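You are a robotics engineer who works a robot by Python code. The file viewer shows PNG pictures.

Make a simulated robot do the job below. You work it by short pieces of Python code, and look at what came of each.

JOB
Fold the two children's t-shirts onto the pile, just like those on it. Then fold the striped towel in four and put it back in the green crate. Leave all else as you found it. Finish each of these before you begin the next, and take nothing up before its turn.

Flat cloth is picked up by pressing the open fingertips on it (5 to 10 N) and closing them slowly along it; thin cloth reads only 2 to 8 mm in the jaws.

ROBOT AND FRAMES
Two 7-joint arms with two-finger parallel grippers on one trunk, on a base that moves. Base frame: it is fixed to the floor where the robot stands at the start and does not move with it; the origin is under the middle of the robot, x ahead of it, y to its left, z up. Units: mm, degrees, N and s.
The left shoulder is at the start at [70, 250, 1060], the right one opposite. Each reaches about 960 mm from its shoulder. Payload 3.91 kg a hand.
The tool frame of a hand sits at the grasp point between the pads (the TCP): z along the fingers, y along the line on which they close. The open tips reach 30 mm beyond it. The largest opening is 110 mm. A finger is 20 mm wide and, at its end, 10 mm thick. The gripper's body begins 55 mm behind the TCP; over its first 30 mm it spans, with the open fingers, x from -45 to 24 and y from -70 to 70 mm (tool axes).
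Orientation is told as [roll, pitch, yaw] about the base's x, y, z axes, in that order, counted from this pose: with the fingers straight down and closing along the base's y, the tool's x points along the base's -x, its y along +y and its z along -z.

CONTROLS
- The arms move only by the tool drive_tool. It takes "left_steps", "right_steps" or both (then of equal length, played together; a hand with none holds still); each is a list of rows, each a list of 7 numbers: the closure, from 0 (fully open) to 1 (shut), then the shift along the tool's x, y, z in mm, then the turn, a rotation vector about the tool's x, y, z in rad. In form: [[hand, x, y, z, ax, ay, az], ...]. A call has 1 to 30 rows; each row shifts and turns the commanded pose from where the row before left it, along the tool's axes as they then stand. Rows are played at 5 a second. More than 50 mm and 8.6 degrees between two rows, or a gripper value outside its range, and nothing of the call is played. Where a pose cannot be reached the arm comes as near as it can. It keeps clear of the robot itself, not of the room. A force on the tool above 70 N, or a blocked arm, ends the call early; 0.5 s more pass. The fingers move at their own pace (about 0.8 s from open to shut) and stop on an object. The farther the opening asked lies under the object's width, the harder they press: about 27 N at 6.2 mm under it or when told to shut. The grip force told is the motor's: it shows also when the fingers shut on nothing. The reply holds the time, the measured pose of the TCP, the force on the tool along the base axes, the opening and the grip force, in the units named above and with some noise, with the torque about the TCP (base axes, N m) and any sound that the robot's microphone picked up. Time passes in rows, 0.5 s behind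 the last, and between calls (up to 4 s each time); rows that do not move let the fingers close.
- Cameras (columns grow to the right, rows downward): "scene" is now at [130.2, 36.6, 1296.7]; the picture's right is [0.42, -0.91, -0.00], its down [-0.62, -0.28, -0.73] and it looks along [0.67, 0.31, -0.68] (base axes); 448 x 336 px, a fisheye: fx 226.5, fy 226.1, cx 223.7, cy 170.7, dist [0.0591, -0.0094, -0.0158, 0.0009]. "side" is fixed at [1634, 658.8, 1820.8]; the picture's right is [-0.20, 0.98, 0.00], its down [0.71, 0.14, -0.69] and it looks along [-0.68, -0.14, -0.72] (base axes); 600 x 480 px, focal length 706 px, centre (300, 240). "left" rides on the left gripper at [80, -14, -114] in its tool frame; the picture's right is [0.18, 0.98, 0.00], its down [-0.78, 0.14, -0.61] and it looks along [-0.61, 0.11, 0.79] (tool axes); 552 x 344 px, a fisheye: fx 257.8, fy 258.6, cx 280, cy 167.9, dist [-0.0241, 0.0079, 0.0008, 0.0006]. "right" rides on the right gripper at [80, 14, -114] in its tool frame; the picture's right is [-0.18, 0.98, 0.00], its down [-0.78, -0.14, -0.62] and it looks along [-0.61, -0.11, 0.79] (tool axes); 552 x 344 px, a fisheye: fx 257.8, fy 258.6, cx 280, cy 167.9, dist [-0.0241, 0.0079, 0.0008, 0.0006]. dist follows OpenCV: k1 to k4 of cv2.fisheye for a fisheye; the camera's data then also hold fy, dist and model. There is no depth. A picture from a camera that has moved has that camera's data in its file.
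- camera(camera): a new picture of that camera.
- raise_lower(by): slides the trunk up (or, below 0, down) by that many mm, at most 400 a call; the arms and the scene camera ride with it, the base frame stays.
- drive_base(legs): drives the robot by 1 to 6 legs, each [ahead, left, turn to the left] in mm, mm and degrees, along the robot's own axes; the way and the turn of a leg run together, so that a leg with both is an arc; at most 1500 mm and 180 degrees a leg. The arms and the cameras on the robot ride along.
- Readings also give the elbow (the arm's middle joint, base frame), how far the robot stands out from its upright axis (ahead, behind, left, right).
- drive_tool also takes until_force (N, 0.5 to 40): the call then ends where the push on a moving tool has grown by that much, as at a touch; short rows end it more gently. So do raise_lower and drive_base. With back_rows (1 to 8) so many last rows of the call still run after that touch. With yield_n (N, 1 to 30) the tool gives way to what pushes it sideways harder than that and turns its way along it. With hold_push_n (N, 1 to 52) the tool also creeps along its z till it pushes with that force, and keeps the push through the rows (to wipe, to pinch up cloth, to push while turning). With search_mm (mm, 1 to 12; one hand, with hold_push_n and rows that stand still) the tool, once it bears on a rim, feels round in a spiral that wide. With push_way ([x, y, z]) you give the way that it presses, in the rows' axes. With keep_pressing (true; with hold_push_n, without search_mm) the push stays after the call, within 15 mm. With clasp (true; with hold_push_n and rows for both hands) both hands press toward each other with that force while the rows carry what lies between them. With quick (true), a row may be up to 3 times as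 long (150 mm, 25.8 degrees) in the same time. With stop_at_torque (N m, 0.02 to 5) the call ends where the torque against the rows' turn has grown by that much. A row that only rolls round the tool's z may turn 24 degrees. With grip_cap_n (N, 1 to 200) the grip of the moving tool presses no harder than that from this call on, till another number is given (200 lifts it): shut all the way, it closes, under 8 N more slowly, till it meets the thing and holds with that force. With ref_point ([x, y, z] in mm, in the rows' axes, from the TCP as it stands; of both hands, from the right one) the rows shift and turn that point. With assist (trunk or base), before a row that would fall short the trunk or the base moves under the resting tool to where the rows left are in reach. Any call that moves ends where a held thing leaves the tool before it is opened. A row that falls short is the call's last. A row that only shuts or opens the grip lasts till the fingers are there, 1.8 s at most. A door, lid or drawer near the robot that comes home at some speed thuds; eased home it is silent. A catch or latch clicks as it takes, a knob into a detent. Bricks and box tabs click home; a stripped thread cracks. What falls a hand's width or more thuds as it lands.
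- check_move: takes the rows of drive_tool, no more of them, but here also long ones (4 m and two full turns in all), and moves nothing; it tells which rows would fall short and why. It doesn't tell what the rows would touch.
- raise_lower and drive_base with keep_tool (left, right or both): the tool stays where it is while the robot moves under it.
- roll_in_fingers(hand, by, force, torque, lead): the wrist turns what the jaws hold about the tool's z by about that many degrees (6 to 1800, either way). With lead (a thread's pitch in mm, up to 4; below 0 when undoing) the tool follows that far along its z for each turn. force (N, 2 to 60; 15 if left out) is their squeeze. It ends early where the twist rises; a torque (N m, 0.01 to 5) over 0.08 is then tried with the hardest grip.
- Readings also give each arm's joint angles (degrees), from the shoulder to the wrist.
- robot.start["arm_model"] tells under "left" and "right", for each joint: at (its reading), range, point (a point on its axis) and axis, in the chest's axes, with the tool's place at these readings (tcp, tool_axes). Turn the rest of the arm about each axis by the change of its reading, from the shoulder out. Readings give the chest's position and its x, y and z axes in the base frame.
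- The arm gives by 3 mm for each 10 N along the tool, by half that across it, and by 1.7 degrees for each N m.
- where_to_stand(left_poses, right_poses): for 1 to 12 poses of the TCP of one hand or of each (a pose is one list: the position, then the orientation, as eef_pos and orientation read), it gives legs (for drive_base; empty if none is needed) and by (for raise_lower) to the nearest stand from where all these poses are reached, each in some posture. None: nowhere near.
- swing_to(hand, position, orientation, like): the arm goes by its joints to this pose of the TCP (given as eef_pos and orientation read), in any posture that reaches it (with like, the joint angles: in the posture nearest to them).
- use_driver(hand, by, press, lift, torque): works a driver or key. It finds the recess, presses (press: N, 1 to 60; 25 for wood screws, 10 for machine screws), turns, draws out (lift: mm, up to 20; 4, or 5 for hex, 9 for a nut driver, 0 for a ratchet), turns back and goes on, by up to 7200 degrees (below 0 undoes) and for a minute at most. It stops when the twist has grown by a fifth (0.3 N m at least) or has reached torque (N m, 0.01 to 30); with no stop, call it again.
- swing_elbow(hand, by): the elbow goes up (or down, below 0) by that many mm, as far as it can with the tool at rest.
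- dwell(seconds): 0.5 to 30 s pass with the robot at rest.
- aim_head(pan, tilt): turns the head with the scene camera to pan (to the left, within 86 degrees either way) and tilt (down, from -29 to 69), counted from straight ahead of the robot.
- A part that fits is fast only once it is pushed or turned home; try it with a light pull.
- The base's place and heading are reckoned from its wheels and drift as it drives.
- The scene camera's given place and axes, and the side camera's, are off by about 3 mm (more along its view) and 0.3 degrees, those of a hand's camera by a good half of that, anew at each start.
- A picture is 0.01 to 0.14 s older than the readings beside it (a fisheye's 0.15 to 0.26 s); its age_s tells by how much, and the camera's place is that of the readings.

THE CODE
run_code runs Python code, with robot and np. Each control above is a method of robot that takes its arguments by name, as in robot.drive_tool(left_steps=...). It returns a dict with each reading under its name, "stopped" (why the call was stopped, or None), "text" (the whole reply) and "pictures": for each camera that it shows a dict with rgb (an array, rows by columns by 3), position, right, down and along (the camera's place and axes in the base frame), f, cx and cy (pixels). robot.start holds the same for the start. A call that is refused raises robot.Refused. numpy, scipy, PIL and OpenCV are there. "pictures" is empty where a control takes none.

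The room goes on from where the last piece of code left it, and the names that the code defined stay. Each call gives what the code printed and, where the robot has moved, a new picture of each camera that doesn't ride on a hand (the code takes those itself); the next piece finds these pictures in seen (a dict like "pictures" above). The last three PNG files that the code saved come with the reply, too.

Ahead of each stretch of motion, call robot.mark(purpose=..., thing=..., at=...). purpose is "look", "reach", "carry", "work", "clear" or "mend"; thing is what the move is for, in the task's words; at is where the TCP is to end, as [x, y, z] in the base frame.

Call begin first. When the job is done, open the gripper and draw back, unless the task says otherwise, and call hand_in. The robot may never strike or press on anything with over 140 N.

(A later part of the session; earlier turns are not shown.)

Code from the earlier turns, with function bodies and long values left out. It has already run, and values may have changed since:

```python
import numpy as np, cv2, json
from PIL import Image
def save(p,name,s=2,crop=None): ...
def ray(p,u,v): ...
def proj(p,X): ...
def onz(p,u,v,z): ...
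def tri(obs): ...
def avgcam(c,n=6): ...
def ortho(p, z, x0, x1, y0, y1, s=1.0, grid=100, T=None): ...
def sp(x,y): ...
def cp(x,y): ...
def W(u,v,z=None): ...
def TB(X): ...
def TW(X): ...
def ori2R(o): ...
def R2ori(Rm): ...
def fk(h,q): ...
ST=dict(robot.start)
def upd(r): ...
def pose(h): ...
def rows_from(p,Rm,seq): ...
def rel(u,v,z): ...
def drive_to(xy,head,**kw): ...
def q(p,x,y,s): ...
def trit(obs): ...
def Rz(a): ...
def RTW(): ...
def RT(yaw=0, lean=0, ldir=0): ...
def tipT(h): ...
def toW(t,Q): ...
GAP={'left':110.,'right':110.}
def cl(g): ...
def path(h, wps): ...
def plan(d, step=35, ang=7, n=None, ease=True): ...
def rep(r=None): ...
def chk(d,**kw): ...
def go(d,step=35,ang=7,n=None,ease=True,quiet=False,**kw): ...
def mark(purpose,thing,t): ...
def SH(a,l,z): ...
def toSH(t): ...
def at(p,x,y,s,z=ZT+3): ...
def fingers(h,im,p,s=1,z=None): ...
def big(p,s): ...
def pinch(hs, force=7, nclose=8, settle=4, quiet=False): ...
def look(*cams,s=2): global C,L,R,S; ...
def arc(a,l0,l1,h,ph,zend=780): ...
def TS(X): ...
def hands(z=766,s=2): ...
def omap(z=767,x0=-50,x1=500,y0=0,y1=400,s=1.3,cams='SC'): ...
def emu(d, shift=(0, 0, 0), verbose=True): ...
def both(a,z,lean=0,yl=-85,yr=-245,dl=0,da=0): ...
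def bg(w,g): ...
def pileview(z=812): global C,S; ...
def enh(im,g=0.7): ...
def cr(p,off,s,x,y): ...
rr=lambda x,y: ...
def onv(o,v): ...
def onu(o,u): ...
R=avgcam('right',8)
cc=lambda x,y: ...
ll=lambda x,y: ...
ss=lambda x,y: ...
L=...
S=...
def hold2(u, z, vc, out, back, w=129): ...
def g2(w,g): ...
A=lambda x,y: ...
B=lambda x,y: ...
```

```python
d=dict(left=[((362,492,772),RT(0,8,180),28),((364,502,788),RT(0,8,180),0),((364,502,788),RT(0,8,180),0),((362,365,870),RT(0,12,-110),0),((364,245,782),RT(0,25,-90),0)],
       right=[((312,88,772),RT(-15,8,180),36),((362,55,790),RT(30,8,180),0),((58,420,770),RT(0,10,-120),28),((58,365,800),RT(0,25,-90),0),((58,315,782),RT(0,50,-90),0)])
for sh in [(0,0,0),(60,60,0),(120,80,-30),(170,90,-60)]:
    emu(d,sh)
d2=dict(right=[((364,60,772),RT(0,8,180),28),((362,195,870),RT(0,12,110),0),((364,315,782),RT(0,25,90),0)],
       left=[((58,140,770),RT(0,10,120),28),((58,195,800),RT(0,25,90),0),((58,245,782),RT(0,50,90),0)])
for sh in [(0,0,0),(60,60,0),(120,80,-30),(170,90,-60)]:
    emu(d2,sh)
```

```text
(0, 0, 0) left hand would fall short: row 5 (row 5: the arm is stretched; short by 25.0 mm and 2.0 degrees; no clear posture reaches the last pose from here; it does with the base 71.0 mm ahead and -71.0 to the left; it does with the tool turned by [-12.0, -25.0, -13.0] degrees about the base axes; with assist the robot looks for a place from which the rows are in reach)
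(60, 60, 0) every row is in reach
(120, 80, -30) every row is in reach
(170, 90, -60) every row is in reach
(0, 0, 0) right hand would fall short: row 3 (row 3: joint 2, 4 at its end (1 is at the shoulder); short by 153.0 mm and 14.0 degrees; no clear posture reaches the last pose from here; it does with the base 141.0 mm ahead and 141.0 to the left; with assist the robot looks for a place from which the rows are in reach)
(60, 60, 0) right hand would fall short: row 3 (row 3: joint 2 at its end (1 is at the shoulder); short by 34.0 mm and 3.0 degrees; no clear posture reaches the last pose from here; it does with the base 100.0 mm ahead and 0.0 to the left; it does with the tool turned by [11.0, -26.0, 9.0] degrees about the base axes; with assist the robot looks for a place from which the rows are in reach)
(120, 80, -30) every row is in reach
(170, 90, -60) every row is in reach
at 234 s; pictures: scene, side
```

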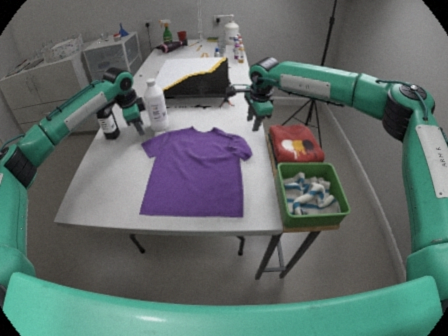

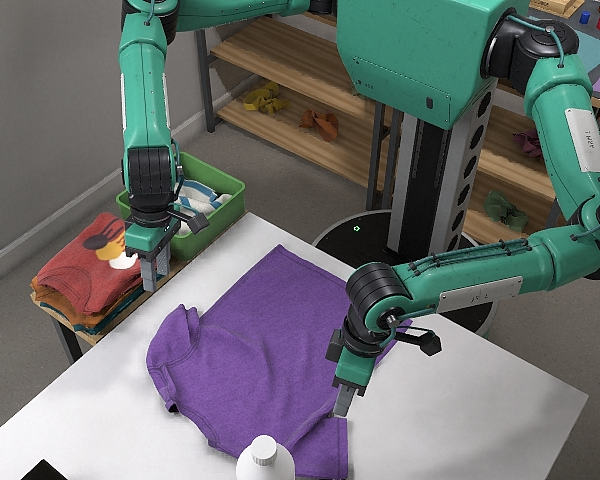

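```python
for sh in [(110,95,0),(130,95,0),(150,95,0),(170,95,0)]:
    emu(d,sh);emu(d2,sh)
print(ST['stands out'])
```

```text
(110, 95, 0) every row is in reach
(110, 95, 0) every row is in reach
(130, 95, 0) every row is in reach
(130, 95, 0) every row is in reach
(150, 95, 0) every row is in reach
(150, 95, 0) every row is in reach
(170, 95, 0) every row is in reach
(170, 95, 0) every row is in reach
[800.0, 290.0, 570.0, 450.0]
at 234 s; pictures: scene, side
```

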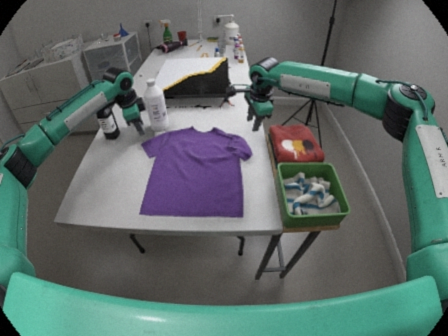

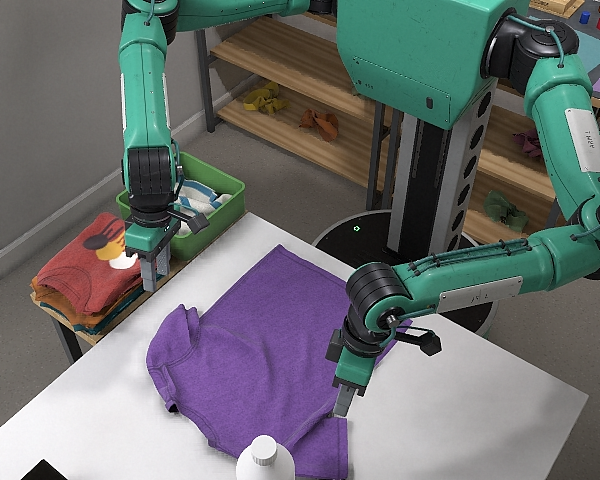

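```python
mark('reach','purple t-shirt sleeves',(360,492,772))
r=drive_to(W(-290,270),-25.4,keep_tool='both');rep(r)
d=dict(left=[((356,492,812),RT(0,8,180),28)],right=[((312,88,820),RT(-15,8,180),36)])
if chk(d): go(d)
look('c','s','l','r');hands(766)
omap(z=767,x0=-20,x1=540,y0=-20,y1=600,s=1.3,cams='SC')
```

```text
left tip [316.9 464.1 880.1] ori [ 10.  -7. -71.] gap 39.1 grip 0.1 F [0.2, 0.1, 0.3] q [76, 45, -75, 106, 74, -88, -11] elb [  65.  785. 1053.]
right tip [327.6  75.6 889.9] ori [ 12.  -0. -70.] gap 39.1 grip 0.1 F [0.0, -0.5, 0.1] q [105, 42, -111, 104, -90, 67, -48] elb [  77. -237. 1192.]
13 rows: every row is in reach
["left joints allow a turn about the tool's z of: [220.0, -140.0]", "right joints allow a turn about the tool's z of: [270.0, -70.0]"]
left tip [356.  493.  811.6] ori [ 0. -8. -0.] gap 29.3 grip 0.1 F [-0.1, -0.2, 0.1] q [68, 41, -71, 94, 67, -89, 50] elb [  69.  764. 1008.]
right tip [311.7  88.4 821. ] ori [  2.  -8. -15.] gap 36.1 grip 0.0 F [0.0, -0.7, 0.4] q [100, 37, -115, 103, -94, 66, -99] elb [ 101. -212. 1168.]
at 242 s; pictures: scene, side, r.png, h.png, o.png
```

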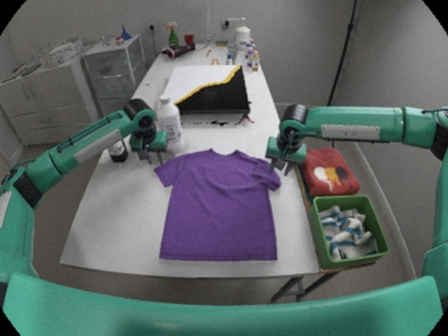

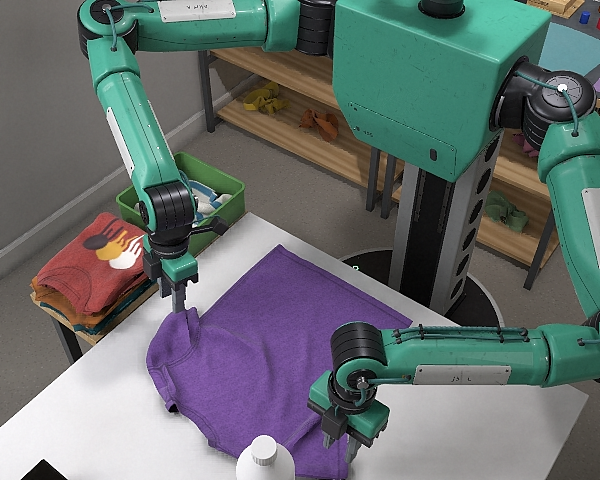

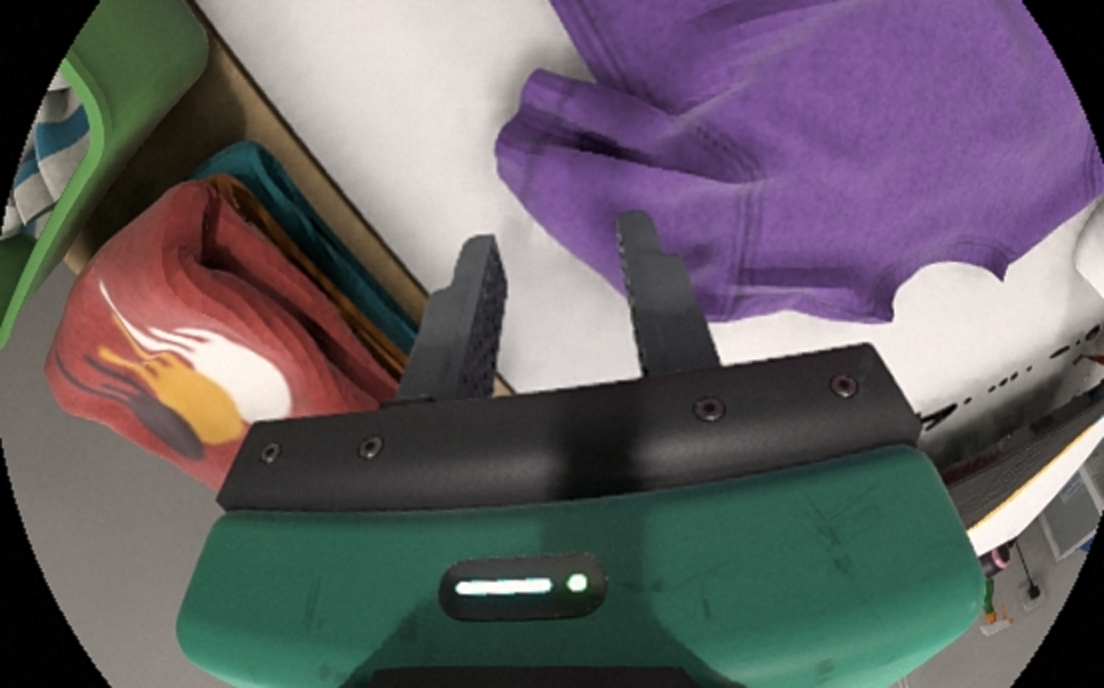

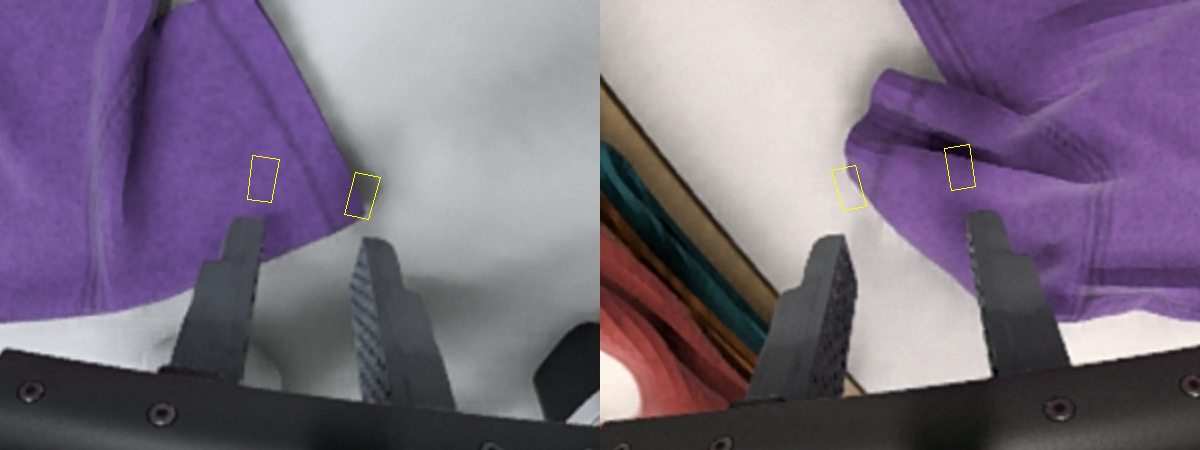

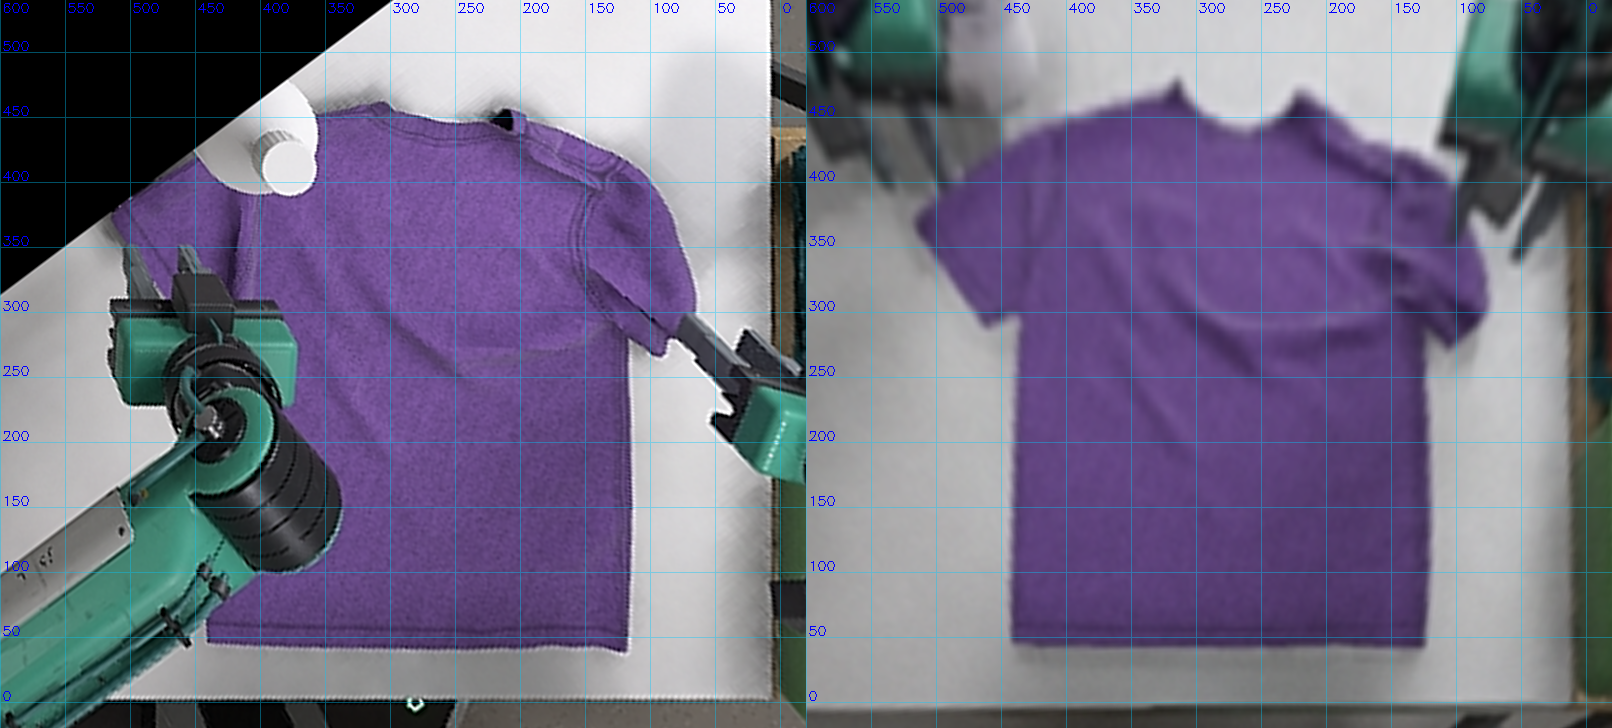

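```python
go(dict(left=[((363,489,769),RT(0,6,180),28)],right=[((320,88,772),RT(-15,6,180),36)]),quiet=True)
pinch(dict(left=-1,right=1))
mark('work','purple t-shirt: smooth out the sleeves',(362,62,792))
tl=tipT('left')[0];tr=tipT('right')[0]
d=dict(left=[((tl[0],tl[1]+3,780),RT(0,6,180),0),((365,490,786),RT(0,6,180),0)],right=[((tr[0]+6,tr[1]-6,790),RT(-5,6,180),0),((362,70,794),RT(28,6,180),0)])
go(d,step=15,ang=5)
look('c','s','l','r');hands(766)
omap(z=767,x0=-20,x1=540,y0=-20,y1=600,s=1.3,cams='SC')
```

```text
["left joints allow a turn about the tool's z of: [220.0, -160.0]", "right joints allow a turn about the tool's z of: [270.0, -70.0]"]
left tip [364.  478.1 764.6] ori [ 0. -6.  0.] gap 2.3 grip 26.4 F [0.3, 1.4, 5.7] q [65, 37, -73, 89, 65, -87, 49] elb [ 78. 741. 987.]
right tip [324.  102.2 768.5] ori [  1.  -6. -15.] gap 4.6 grip 27.3 F [-1.7, -0.8, 8.2] q [94, 33, -116, 96, -95, 63, -101] elb [ 120. -187. 1139.]
["left joints allow a turn about the tool's z of: [220.0, -130.0]", "right joints allow a turn about the tool's z of: [320.0, -10.0]"]
left tip [364.5 489.2 782.6] ori [-0. -6. -0.] gap 2.3 grip 27.4 F [-0.3, -0.6, 0.2] q [66, 39, -71, 90, 67, -88, 47] elb [ 74. 751. 994.]
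right tip [362.3  70.8 790.2] ori [-3. -5. 28.] gap 4.2 grip 27.1 F [0.1, 0.2, 0.0] q [95, 34, -114, 90, -91, 65, -152] elb [ 113. -196. 1143.]
at 249 s; pictures: scene, side, r.png, h.png, o.png
```

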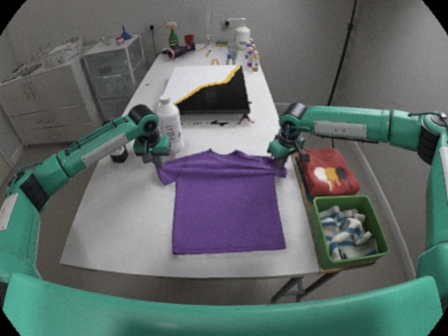

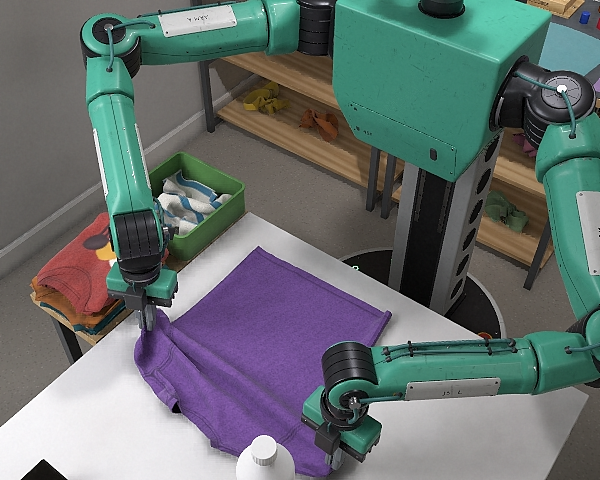

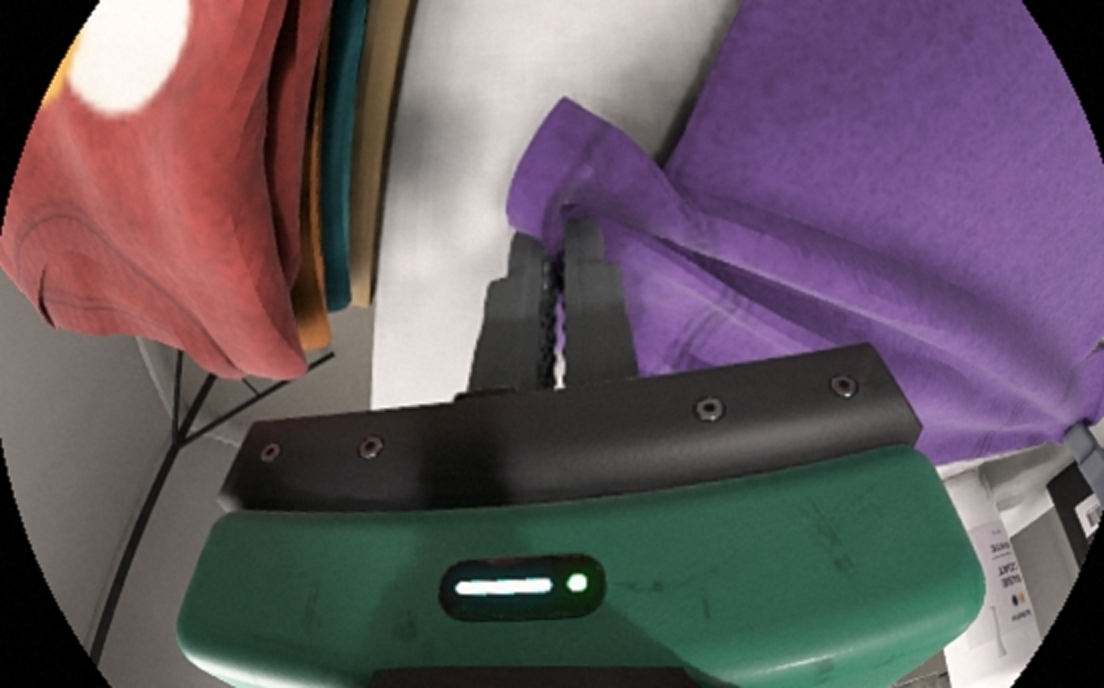

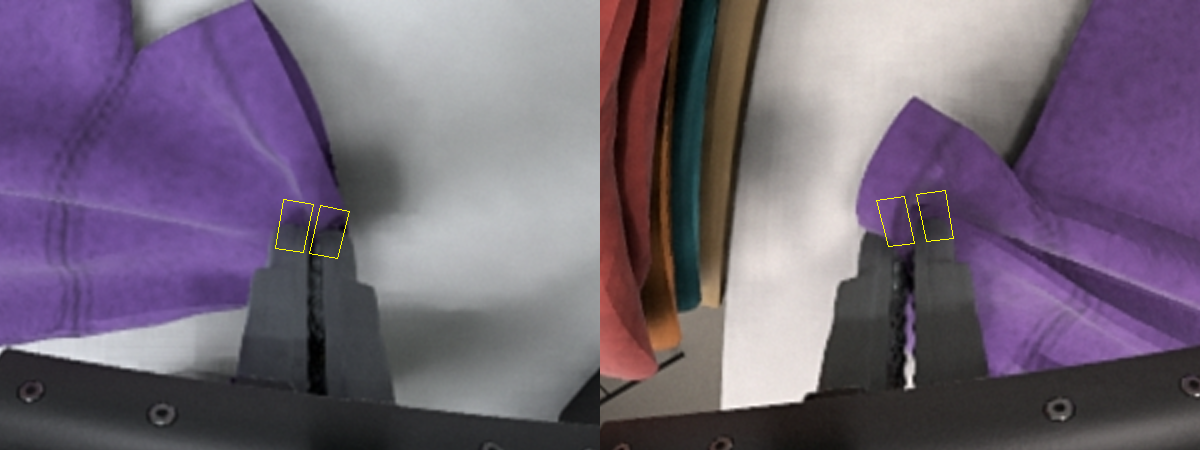

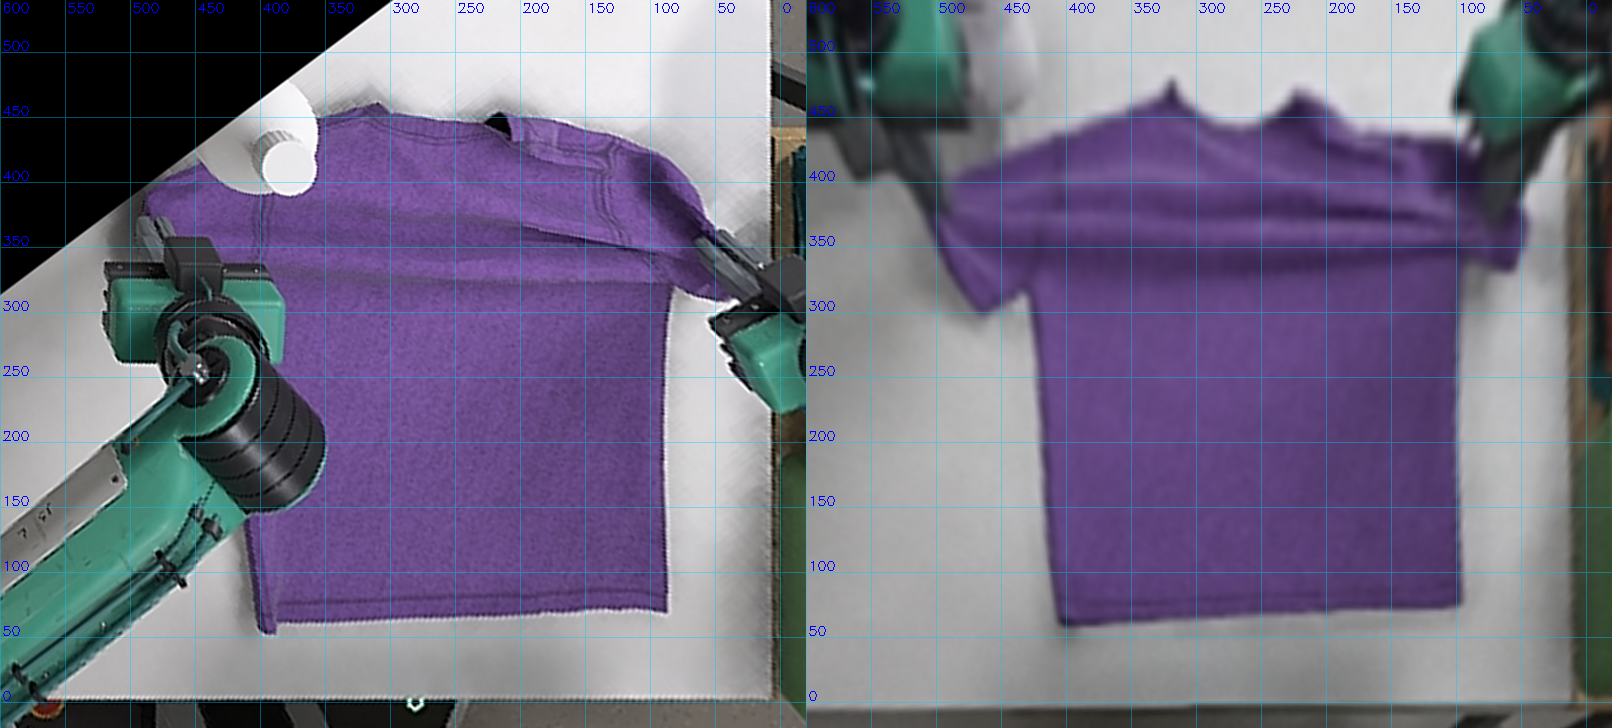

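```python
mark('clear','purple t-shirt sleeves',(362,66,820))
go(dict(left=[((365,491,775),RT(0,6,180),0),((365,494,776),RT(0,6,180),20),((360,494,815),RT(0,6,180),40)],
        right=[((361,68,780),RT(28,6,180),0),((361,64,781),RT(28,6,180),22),((364,66,822),RT(22,6,180),40)]),step=25,quiet=True)
mark('reach','purple t-shirt: pleat across the back',(425,262,800))
d=dict(left=[((250,400,840),RT(0,4,150),70),((100,250,815),RT(-3,0,180),100)],right=[((395,165,835),RT(10,8,180),70),((420,262,815),RT(0,10,200),100)])
if chk(d): go(d)
look('c','s','l','r');hands(766)
omap(z=767,x0=-20,x1=540,y0=-20,y1=600,s=1.3,cams='SC')
```

```text
12 rows: every row is in reach
["left joints allow a turn about the tool's z of: [270.0, -80.0]", "right joints allow a turn about the tool's z of: [290.0, -50.0]"]
left tip [101.  248.4 815.4] ori [ 0.  0. -3.] gap 101.1 grip 0.1 F [-0.1, 0.0, 0.2] q [69, 17, -84, 119, 72, -99, 97] elb [140. 612. 986.]
right tip [420.3 262.4 814.2] ori [ 3. -9. -0.] gap 101.1 grip 0.1 F [-0.2, -0.5, 0.4] q [93, 10, -110, 70, -87, 66, -120] elb [ 172.  -37. 1137.]
at 253 s; pictures: scene, side, r.png, h.png, o.png
```

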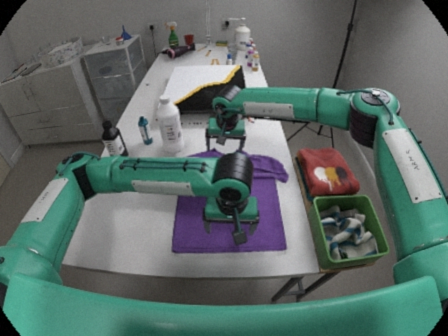

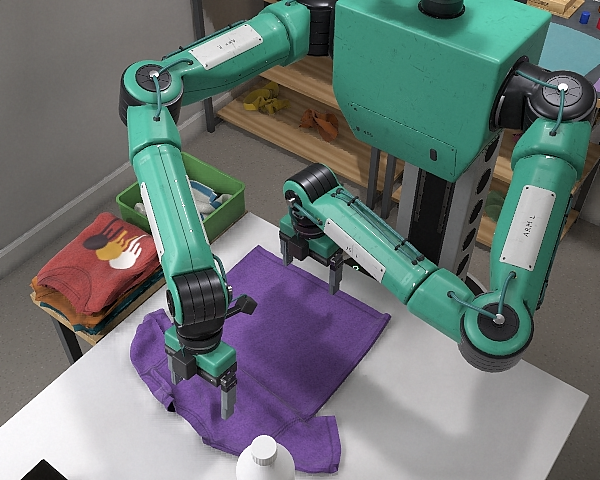

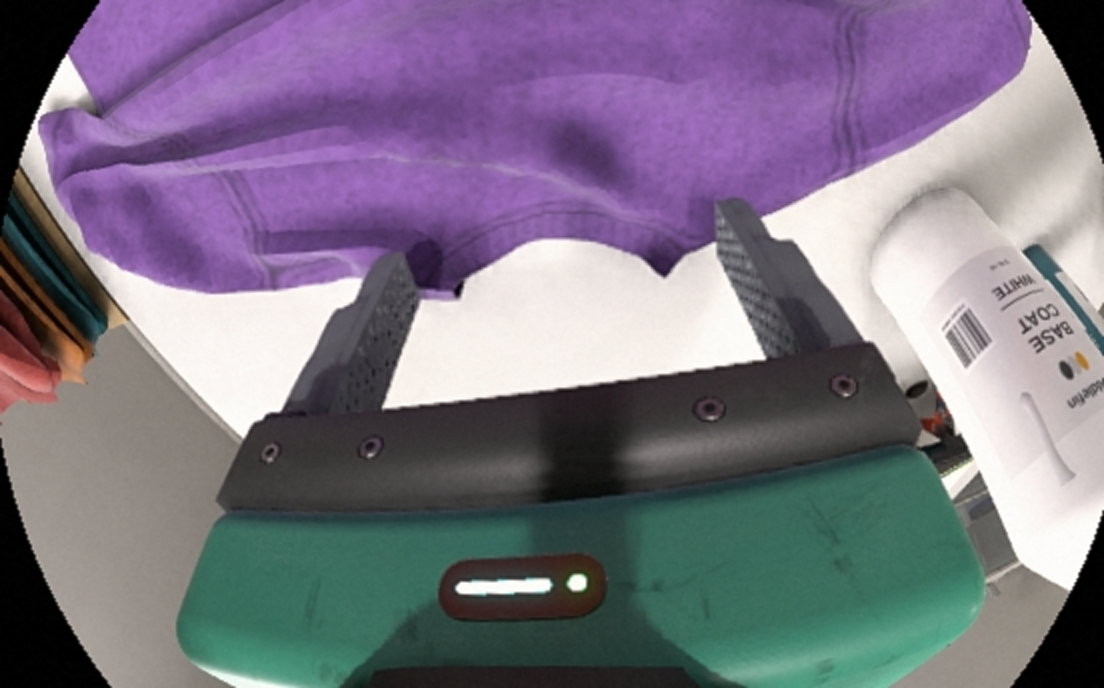

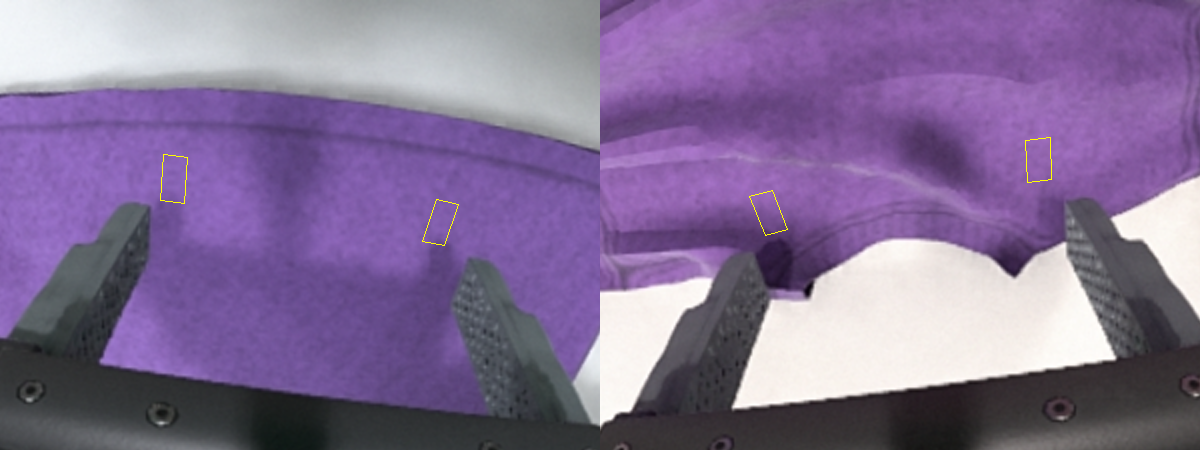

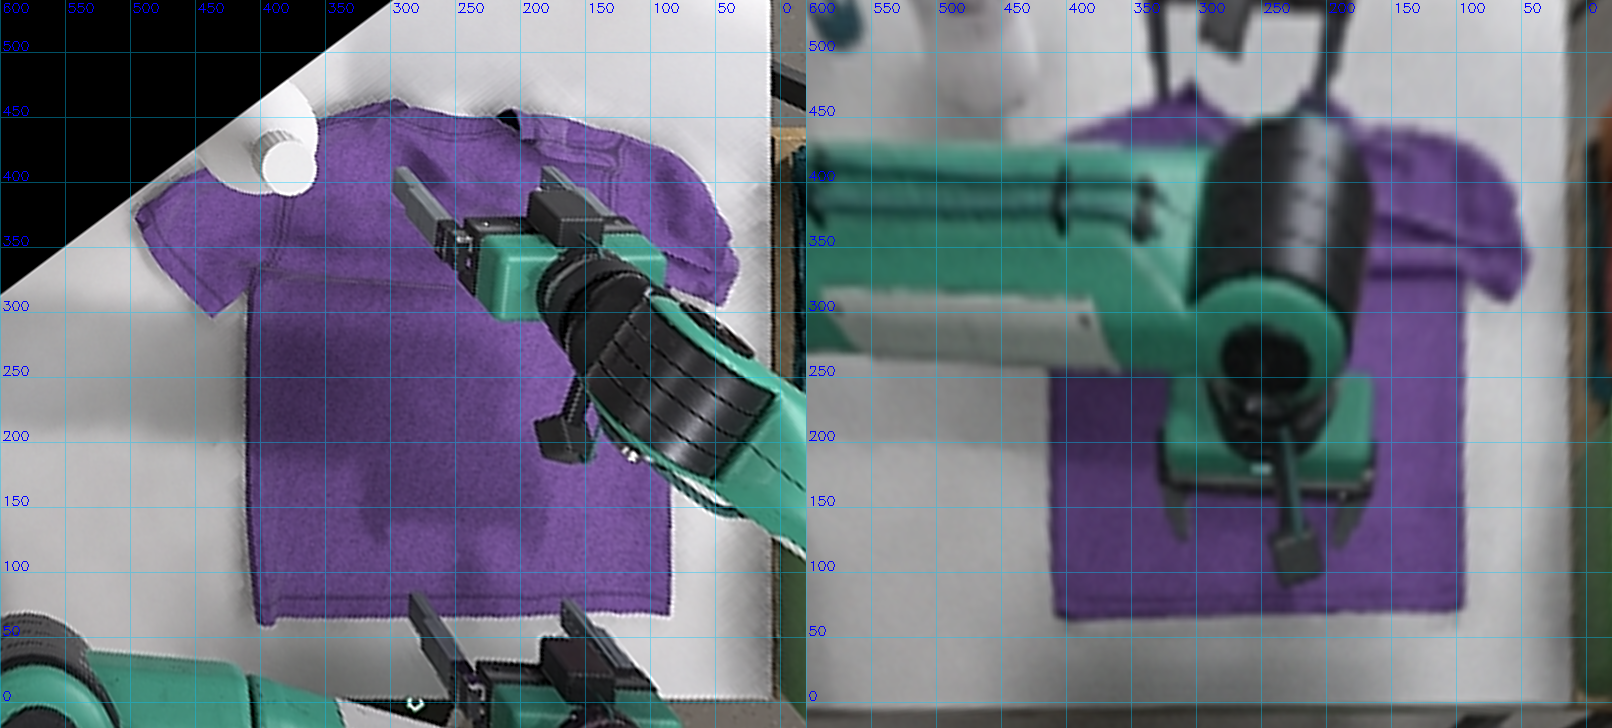

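```python
go(dict(left=[((102,246,769),RT(-1,0,180),100)],right=[((408,234,773),RT(0,6,180),100)]),quiet=True)
mark('work','purple t-shirt: smooth out the pleat',(75,250,763))
def press_drag(mv,force=4,n=6,settle=4,quiet=False):
    o={}
    for h,dv in mv.items():
        p,Rm=pose(h); w=TW(np.array([dv[0],dv[1],0.]))-TW(np.zeros(3)); s=Rm.T@w/n
        c=cl(GAP[h]); rot=Rm.T@np.array([0,0,np.radians(dv[2] if len(dv)>2 else 0)])/n
        o[h+'_steps']=[[c,0,0,0,0,0,0]]*settle+[[c,*map(float,s),*map(float,rot)]]*n
    r=upd(robot.drive_tool(hold_push_n=force,**o))
    if not quiet: rep(r)
    return r
press_drag(dict(left=(-28,3),right=(0,0)),force=4)
look('c','s','l','r');hands(766)
omap(z=767,x0=-20,x1=540,y0=-20,y1=600,s=1.3,cams='SC')
```

```text
["left joints allow a turn about the tool's z of: [280.0, -80.0]", "right joints allow a turn about the tool's z of: [290.0, -50.0]"]
left tip [ 74.4 248.3 764.5] ori [-0. -0. -1.] gap 98.0 grip 0.5 F [1.0, -1.3, 4.9] q [64, 17, -89, 120, 65, -97, 100] elb [125. 614. 951.]
right tip [409.6 233.2 766.8] ori [ 0. -6. -0.] gap 98.0 grip 0.5 F [-0.8, -0.3, 4.8] q [90, 11, -112, 69, -87, 66, -122] elb [ 170.  -44. 1114.]
at 257 s; pictures: scene, side, r.png, h.png, o.png
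```

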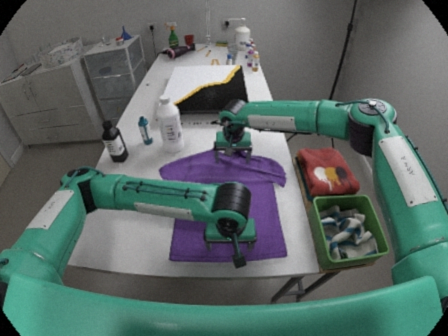

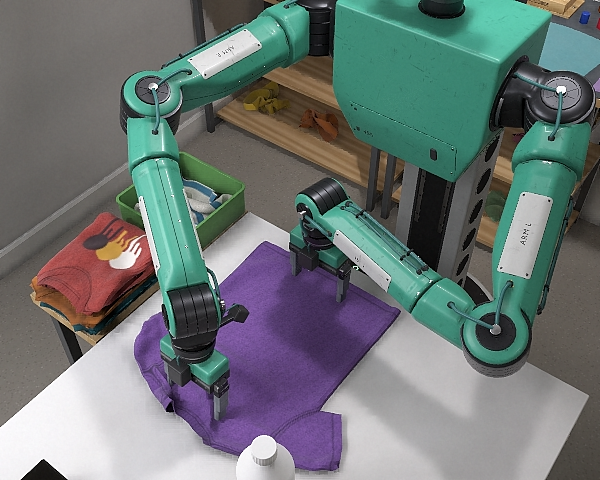

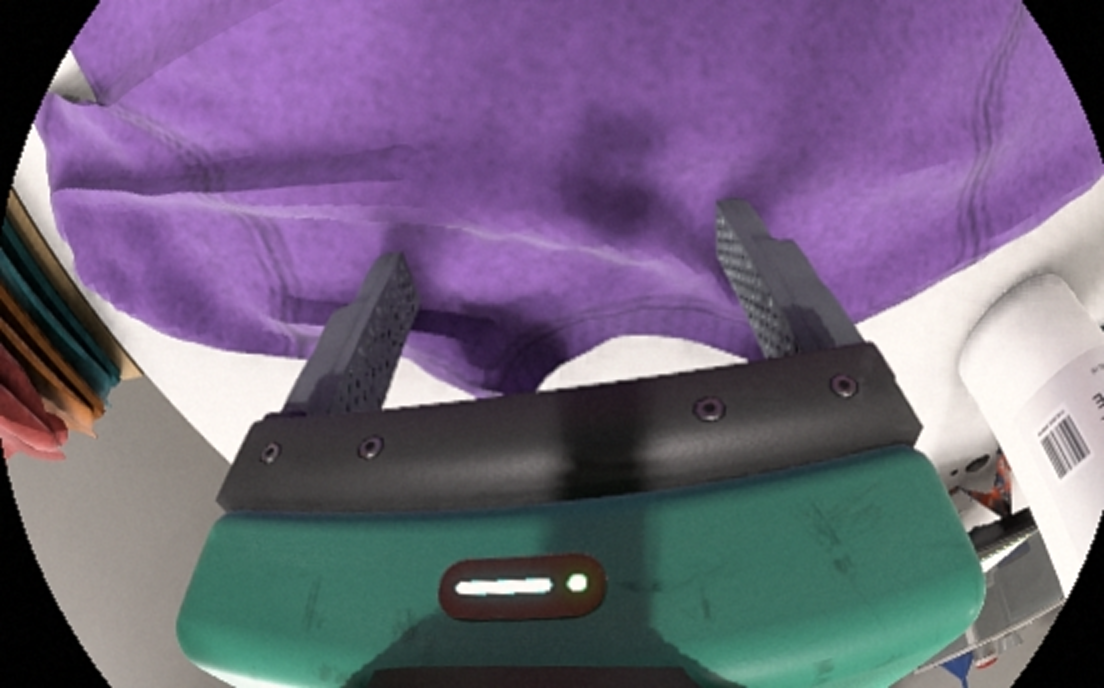

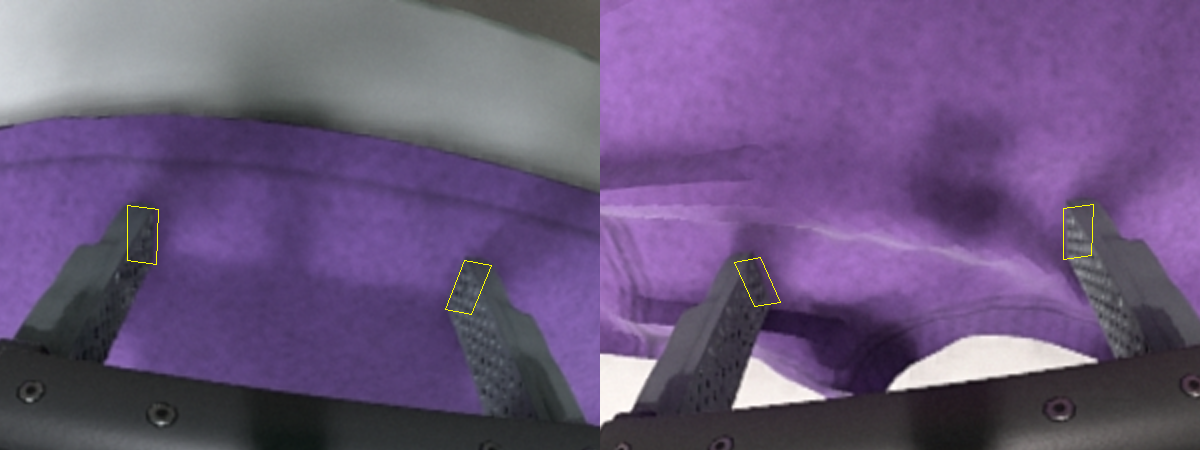

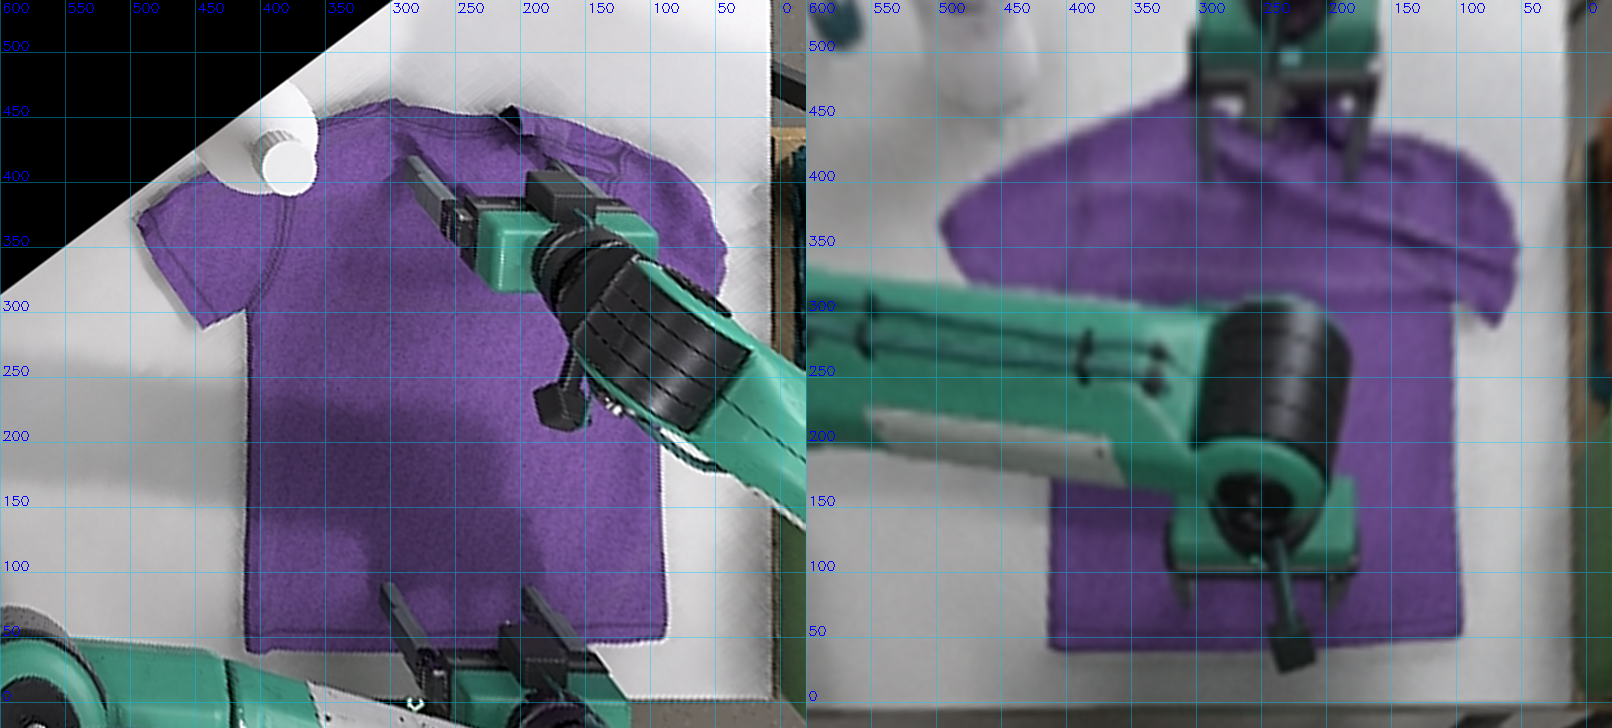

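```python
mark('work','purple t-shirt: smooth the right shoulder',(468,222,772))
go(dict(right=[((412,232,769.5),RT(0,6,180),100),((440,227,769.5),RT(2,8,180),100),((466,222,771),RT(4,10,180),100),((474,218,792),RT(4,10,180),100)]),step=14,quiet=True)
mark('reach','purple t-shirt: right sleeve and hem corner',(345,75,815))
d=dict(left=[((74,246,790),RT(-1,0,180),95),((64,170,812),RT(-1,4,120),50),((62,112,808),RT(-1,6,100),28)],
       right=[((462,200,822),RT(4,10,180),85),((400,120,830),RT(8,8,180),50),((350,76,822),RT(10,6,180),32)])
if chk(d): go(d)
look('c','s','l','r');hands(766)
omap(z=767,x0=-20,x1=540,y0=-20,y1=600,s=1.3,cams='SC')
```

```text
7 rows: every row is in reach
["left joints allow a turn about the tool's z of: [280.0, -80.0]", "right joints allow a turn about the tool's z of: [300.0, -40.0]"]
left tip [ 62.8 112.5 805.3] ori [-6. -1. -1.] gap 28.1 grip 0.2 F [0.0, 0.0, 0.1] q [66, -1, -86, 109, 65, -97, 105] elb [141. 490. 958.]
right tip [349.3  76.2 822.5] ori [-1. -6. 10.] gap 31.5 grip 0.0 F [0.0, -0.3, 0.1] q [98, 36, -114, 94, -90, 67, -132] elb [ 108. -202. 1163.]
at 262 s; pictures: scene, side, r.png, h.png, o.png
```

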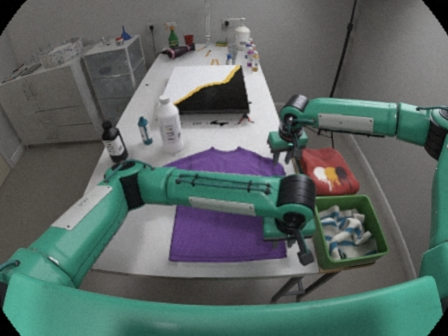

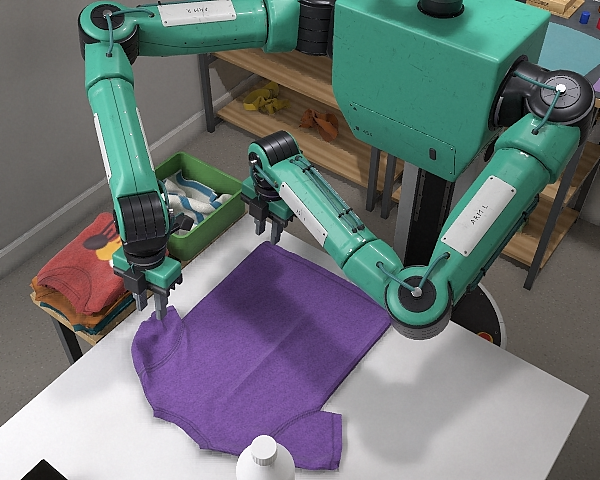

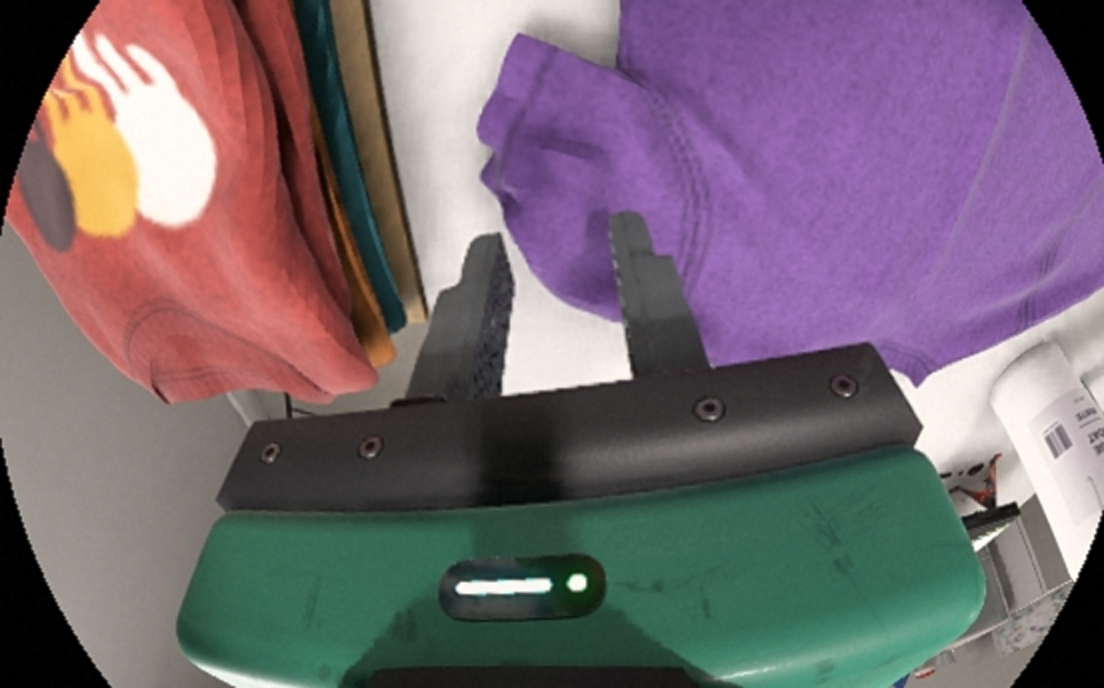

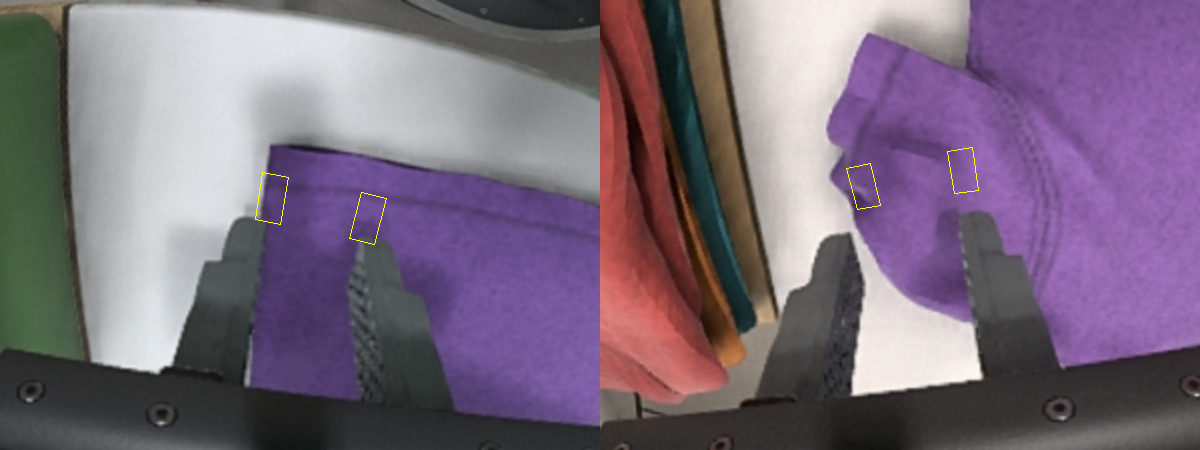

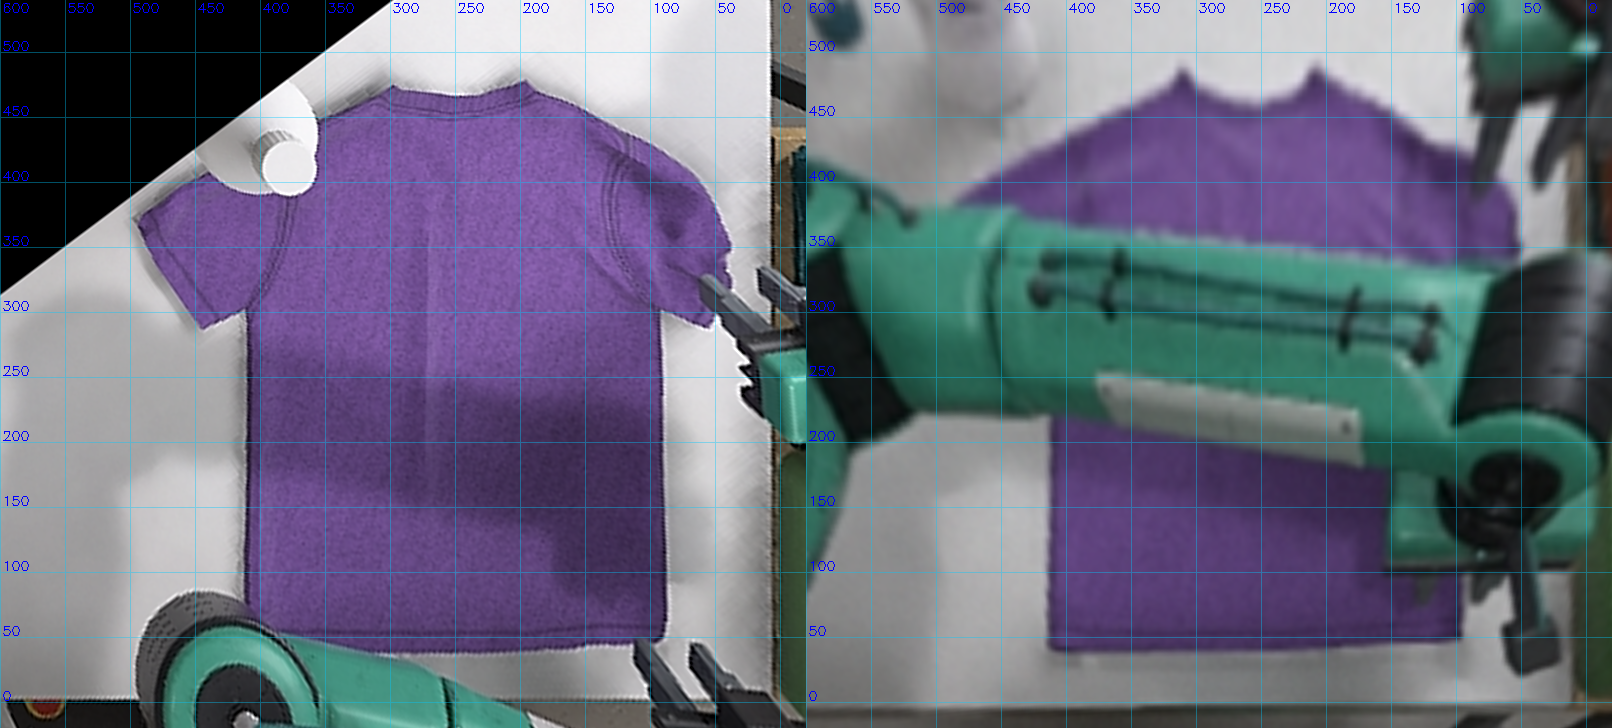

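```python
hp=lambda p,x,y,z=766:(TB(onz(p,125+((x%600)+.5)/2-.5,(y+.5)/2-.5,z))).round(1)
print('hem corner',hp(L,271,146),hp(L,252,350),hp(L,590,190),' R edge',hp(R,970,10),hp(R,968,65),'cuff',hp(R,868,35),hp(R,832,178,772))
go(dict(left=[((60,111,769),RT(-1,0,90),28)],right=[((358,69,773),RT(4,5,180),32)]),quiet=True)
pinch(dict(left=1,right=1))
tl=tipT('left')[0];tr=tipT('right')[0]
F=168
phs=[25,55,90,125,155,180]
eL=2*F-(111+14)-5; eR=2*F-(69+16)-5
d=dict(left=[(arc(tl[0],tl[1],eL,26,p,781),RT(0,48*p/180,90),0) for p in phs],
       right=[(arc(tr[0],tr[1],eR,64,p,783),RT(4-4*p/180,5+17*p/180,180-80*min(1,p/90)),0) for p in phs])
print(eL,eR);ok=chk(d,step=25,ang=5)
```

```text
hem corner [ 41.4  90.7 766. ] [139.4  93.9 766. ] [ 27.3 214.2 766. ]  R edge [279.2  96.9 766. ] [300.8  96.9 766. ] cuff [288.9  60.6 766. ] [345.5  44.2 772. ]
["left joints allow a turn about the tool's z of: [280.0, -80.0]", "right joints allow a turn about the tool's z of: [300.0, -40.0]"]
left tip [ 59.4 121.7 764.2] ori [-0.  0. -1.] gap 3.4 grip 24.0 F [-0.6, -1.6, 6.7] q [64, -2, -90, 105, 64, -98, 104] elb [134. 483. 944.]
right tip [358.1  80.5 766.9] ori [-1. -5.  4.] gap 4.9 grip 27.3 F [-1.2, -1.9, 6.7] q [93, 32, -114, 88, -91, 65, -128] elb [ 122. -183. 1130.]
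206 246
12 rows: every row is in reach
at 266 s; pictures: scene, side
```

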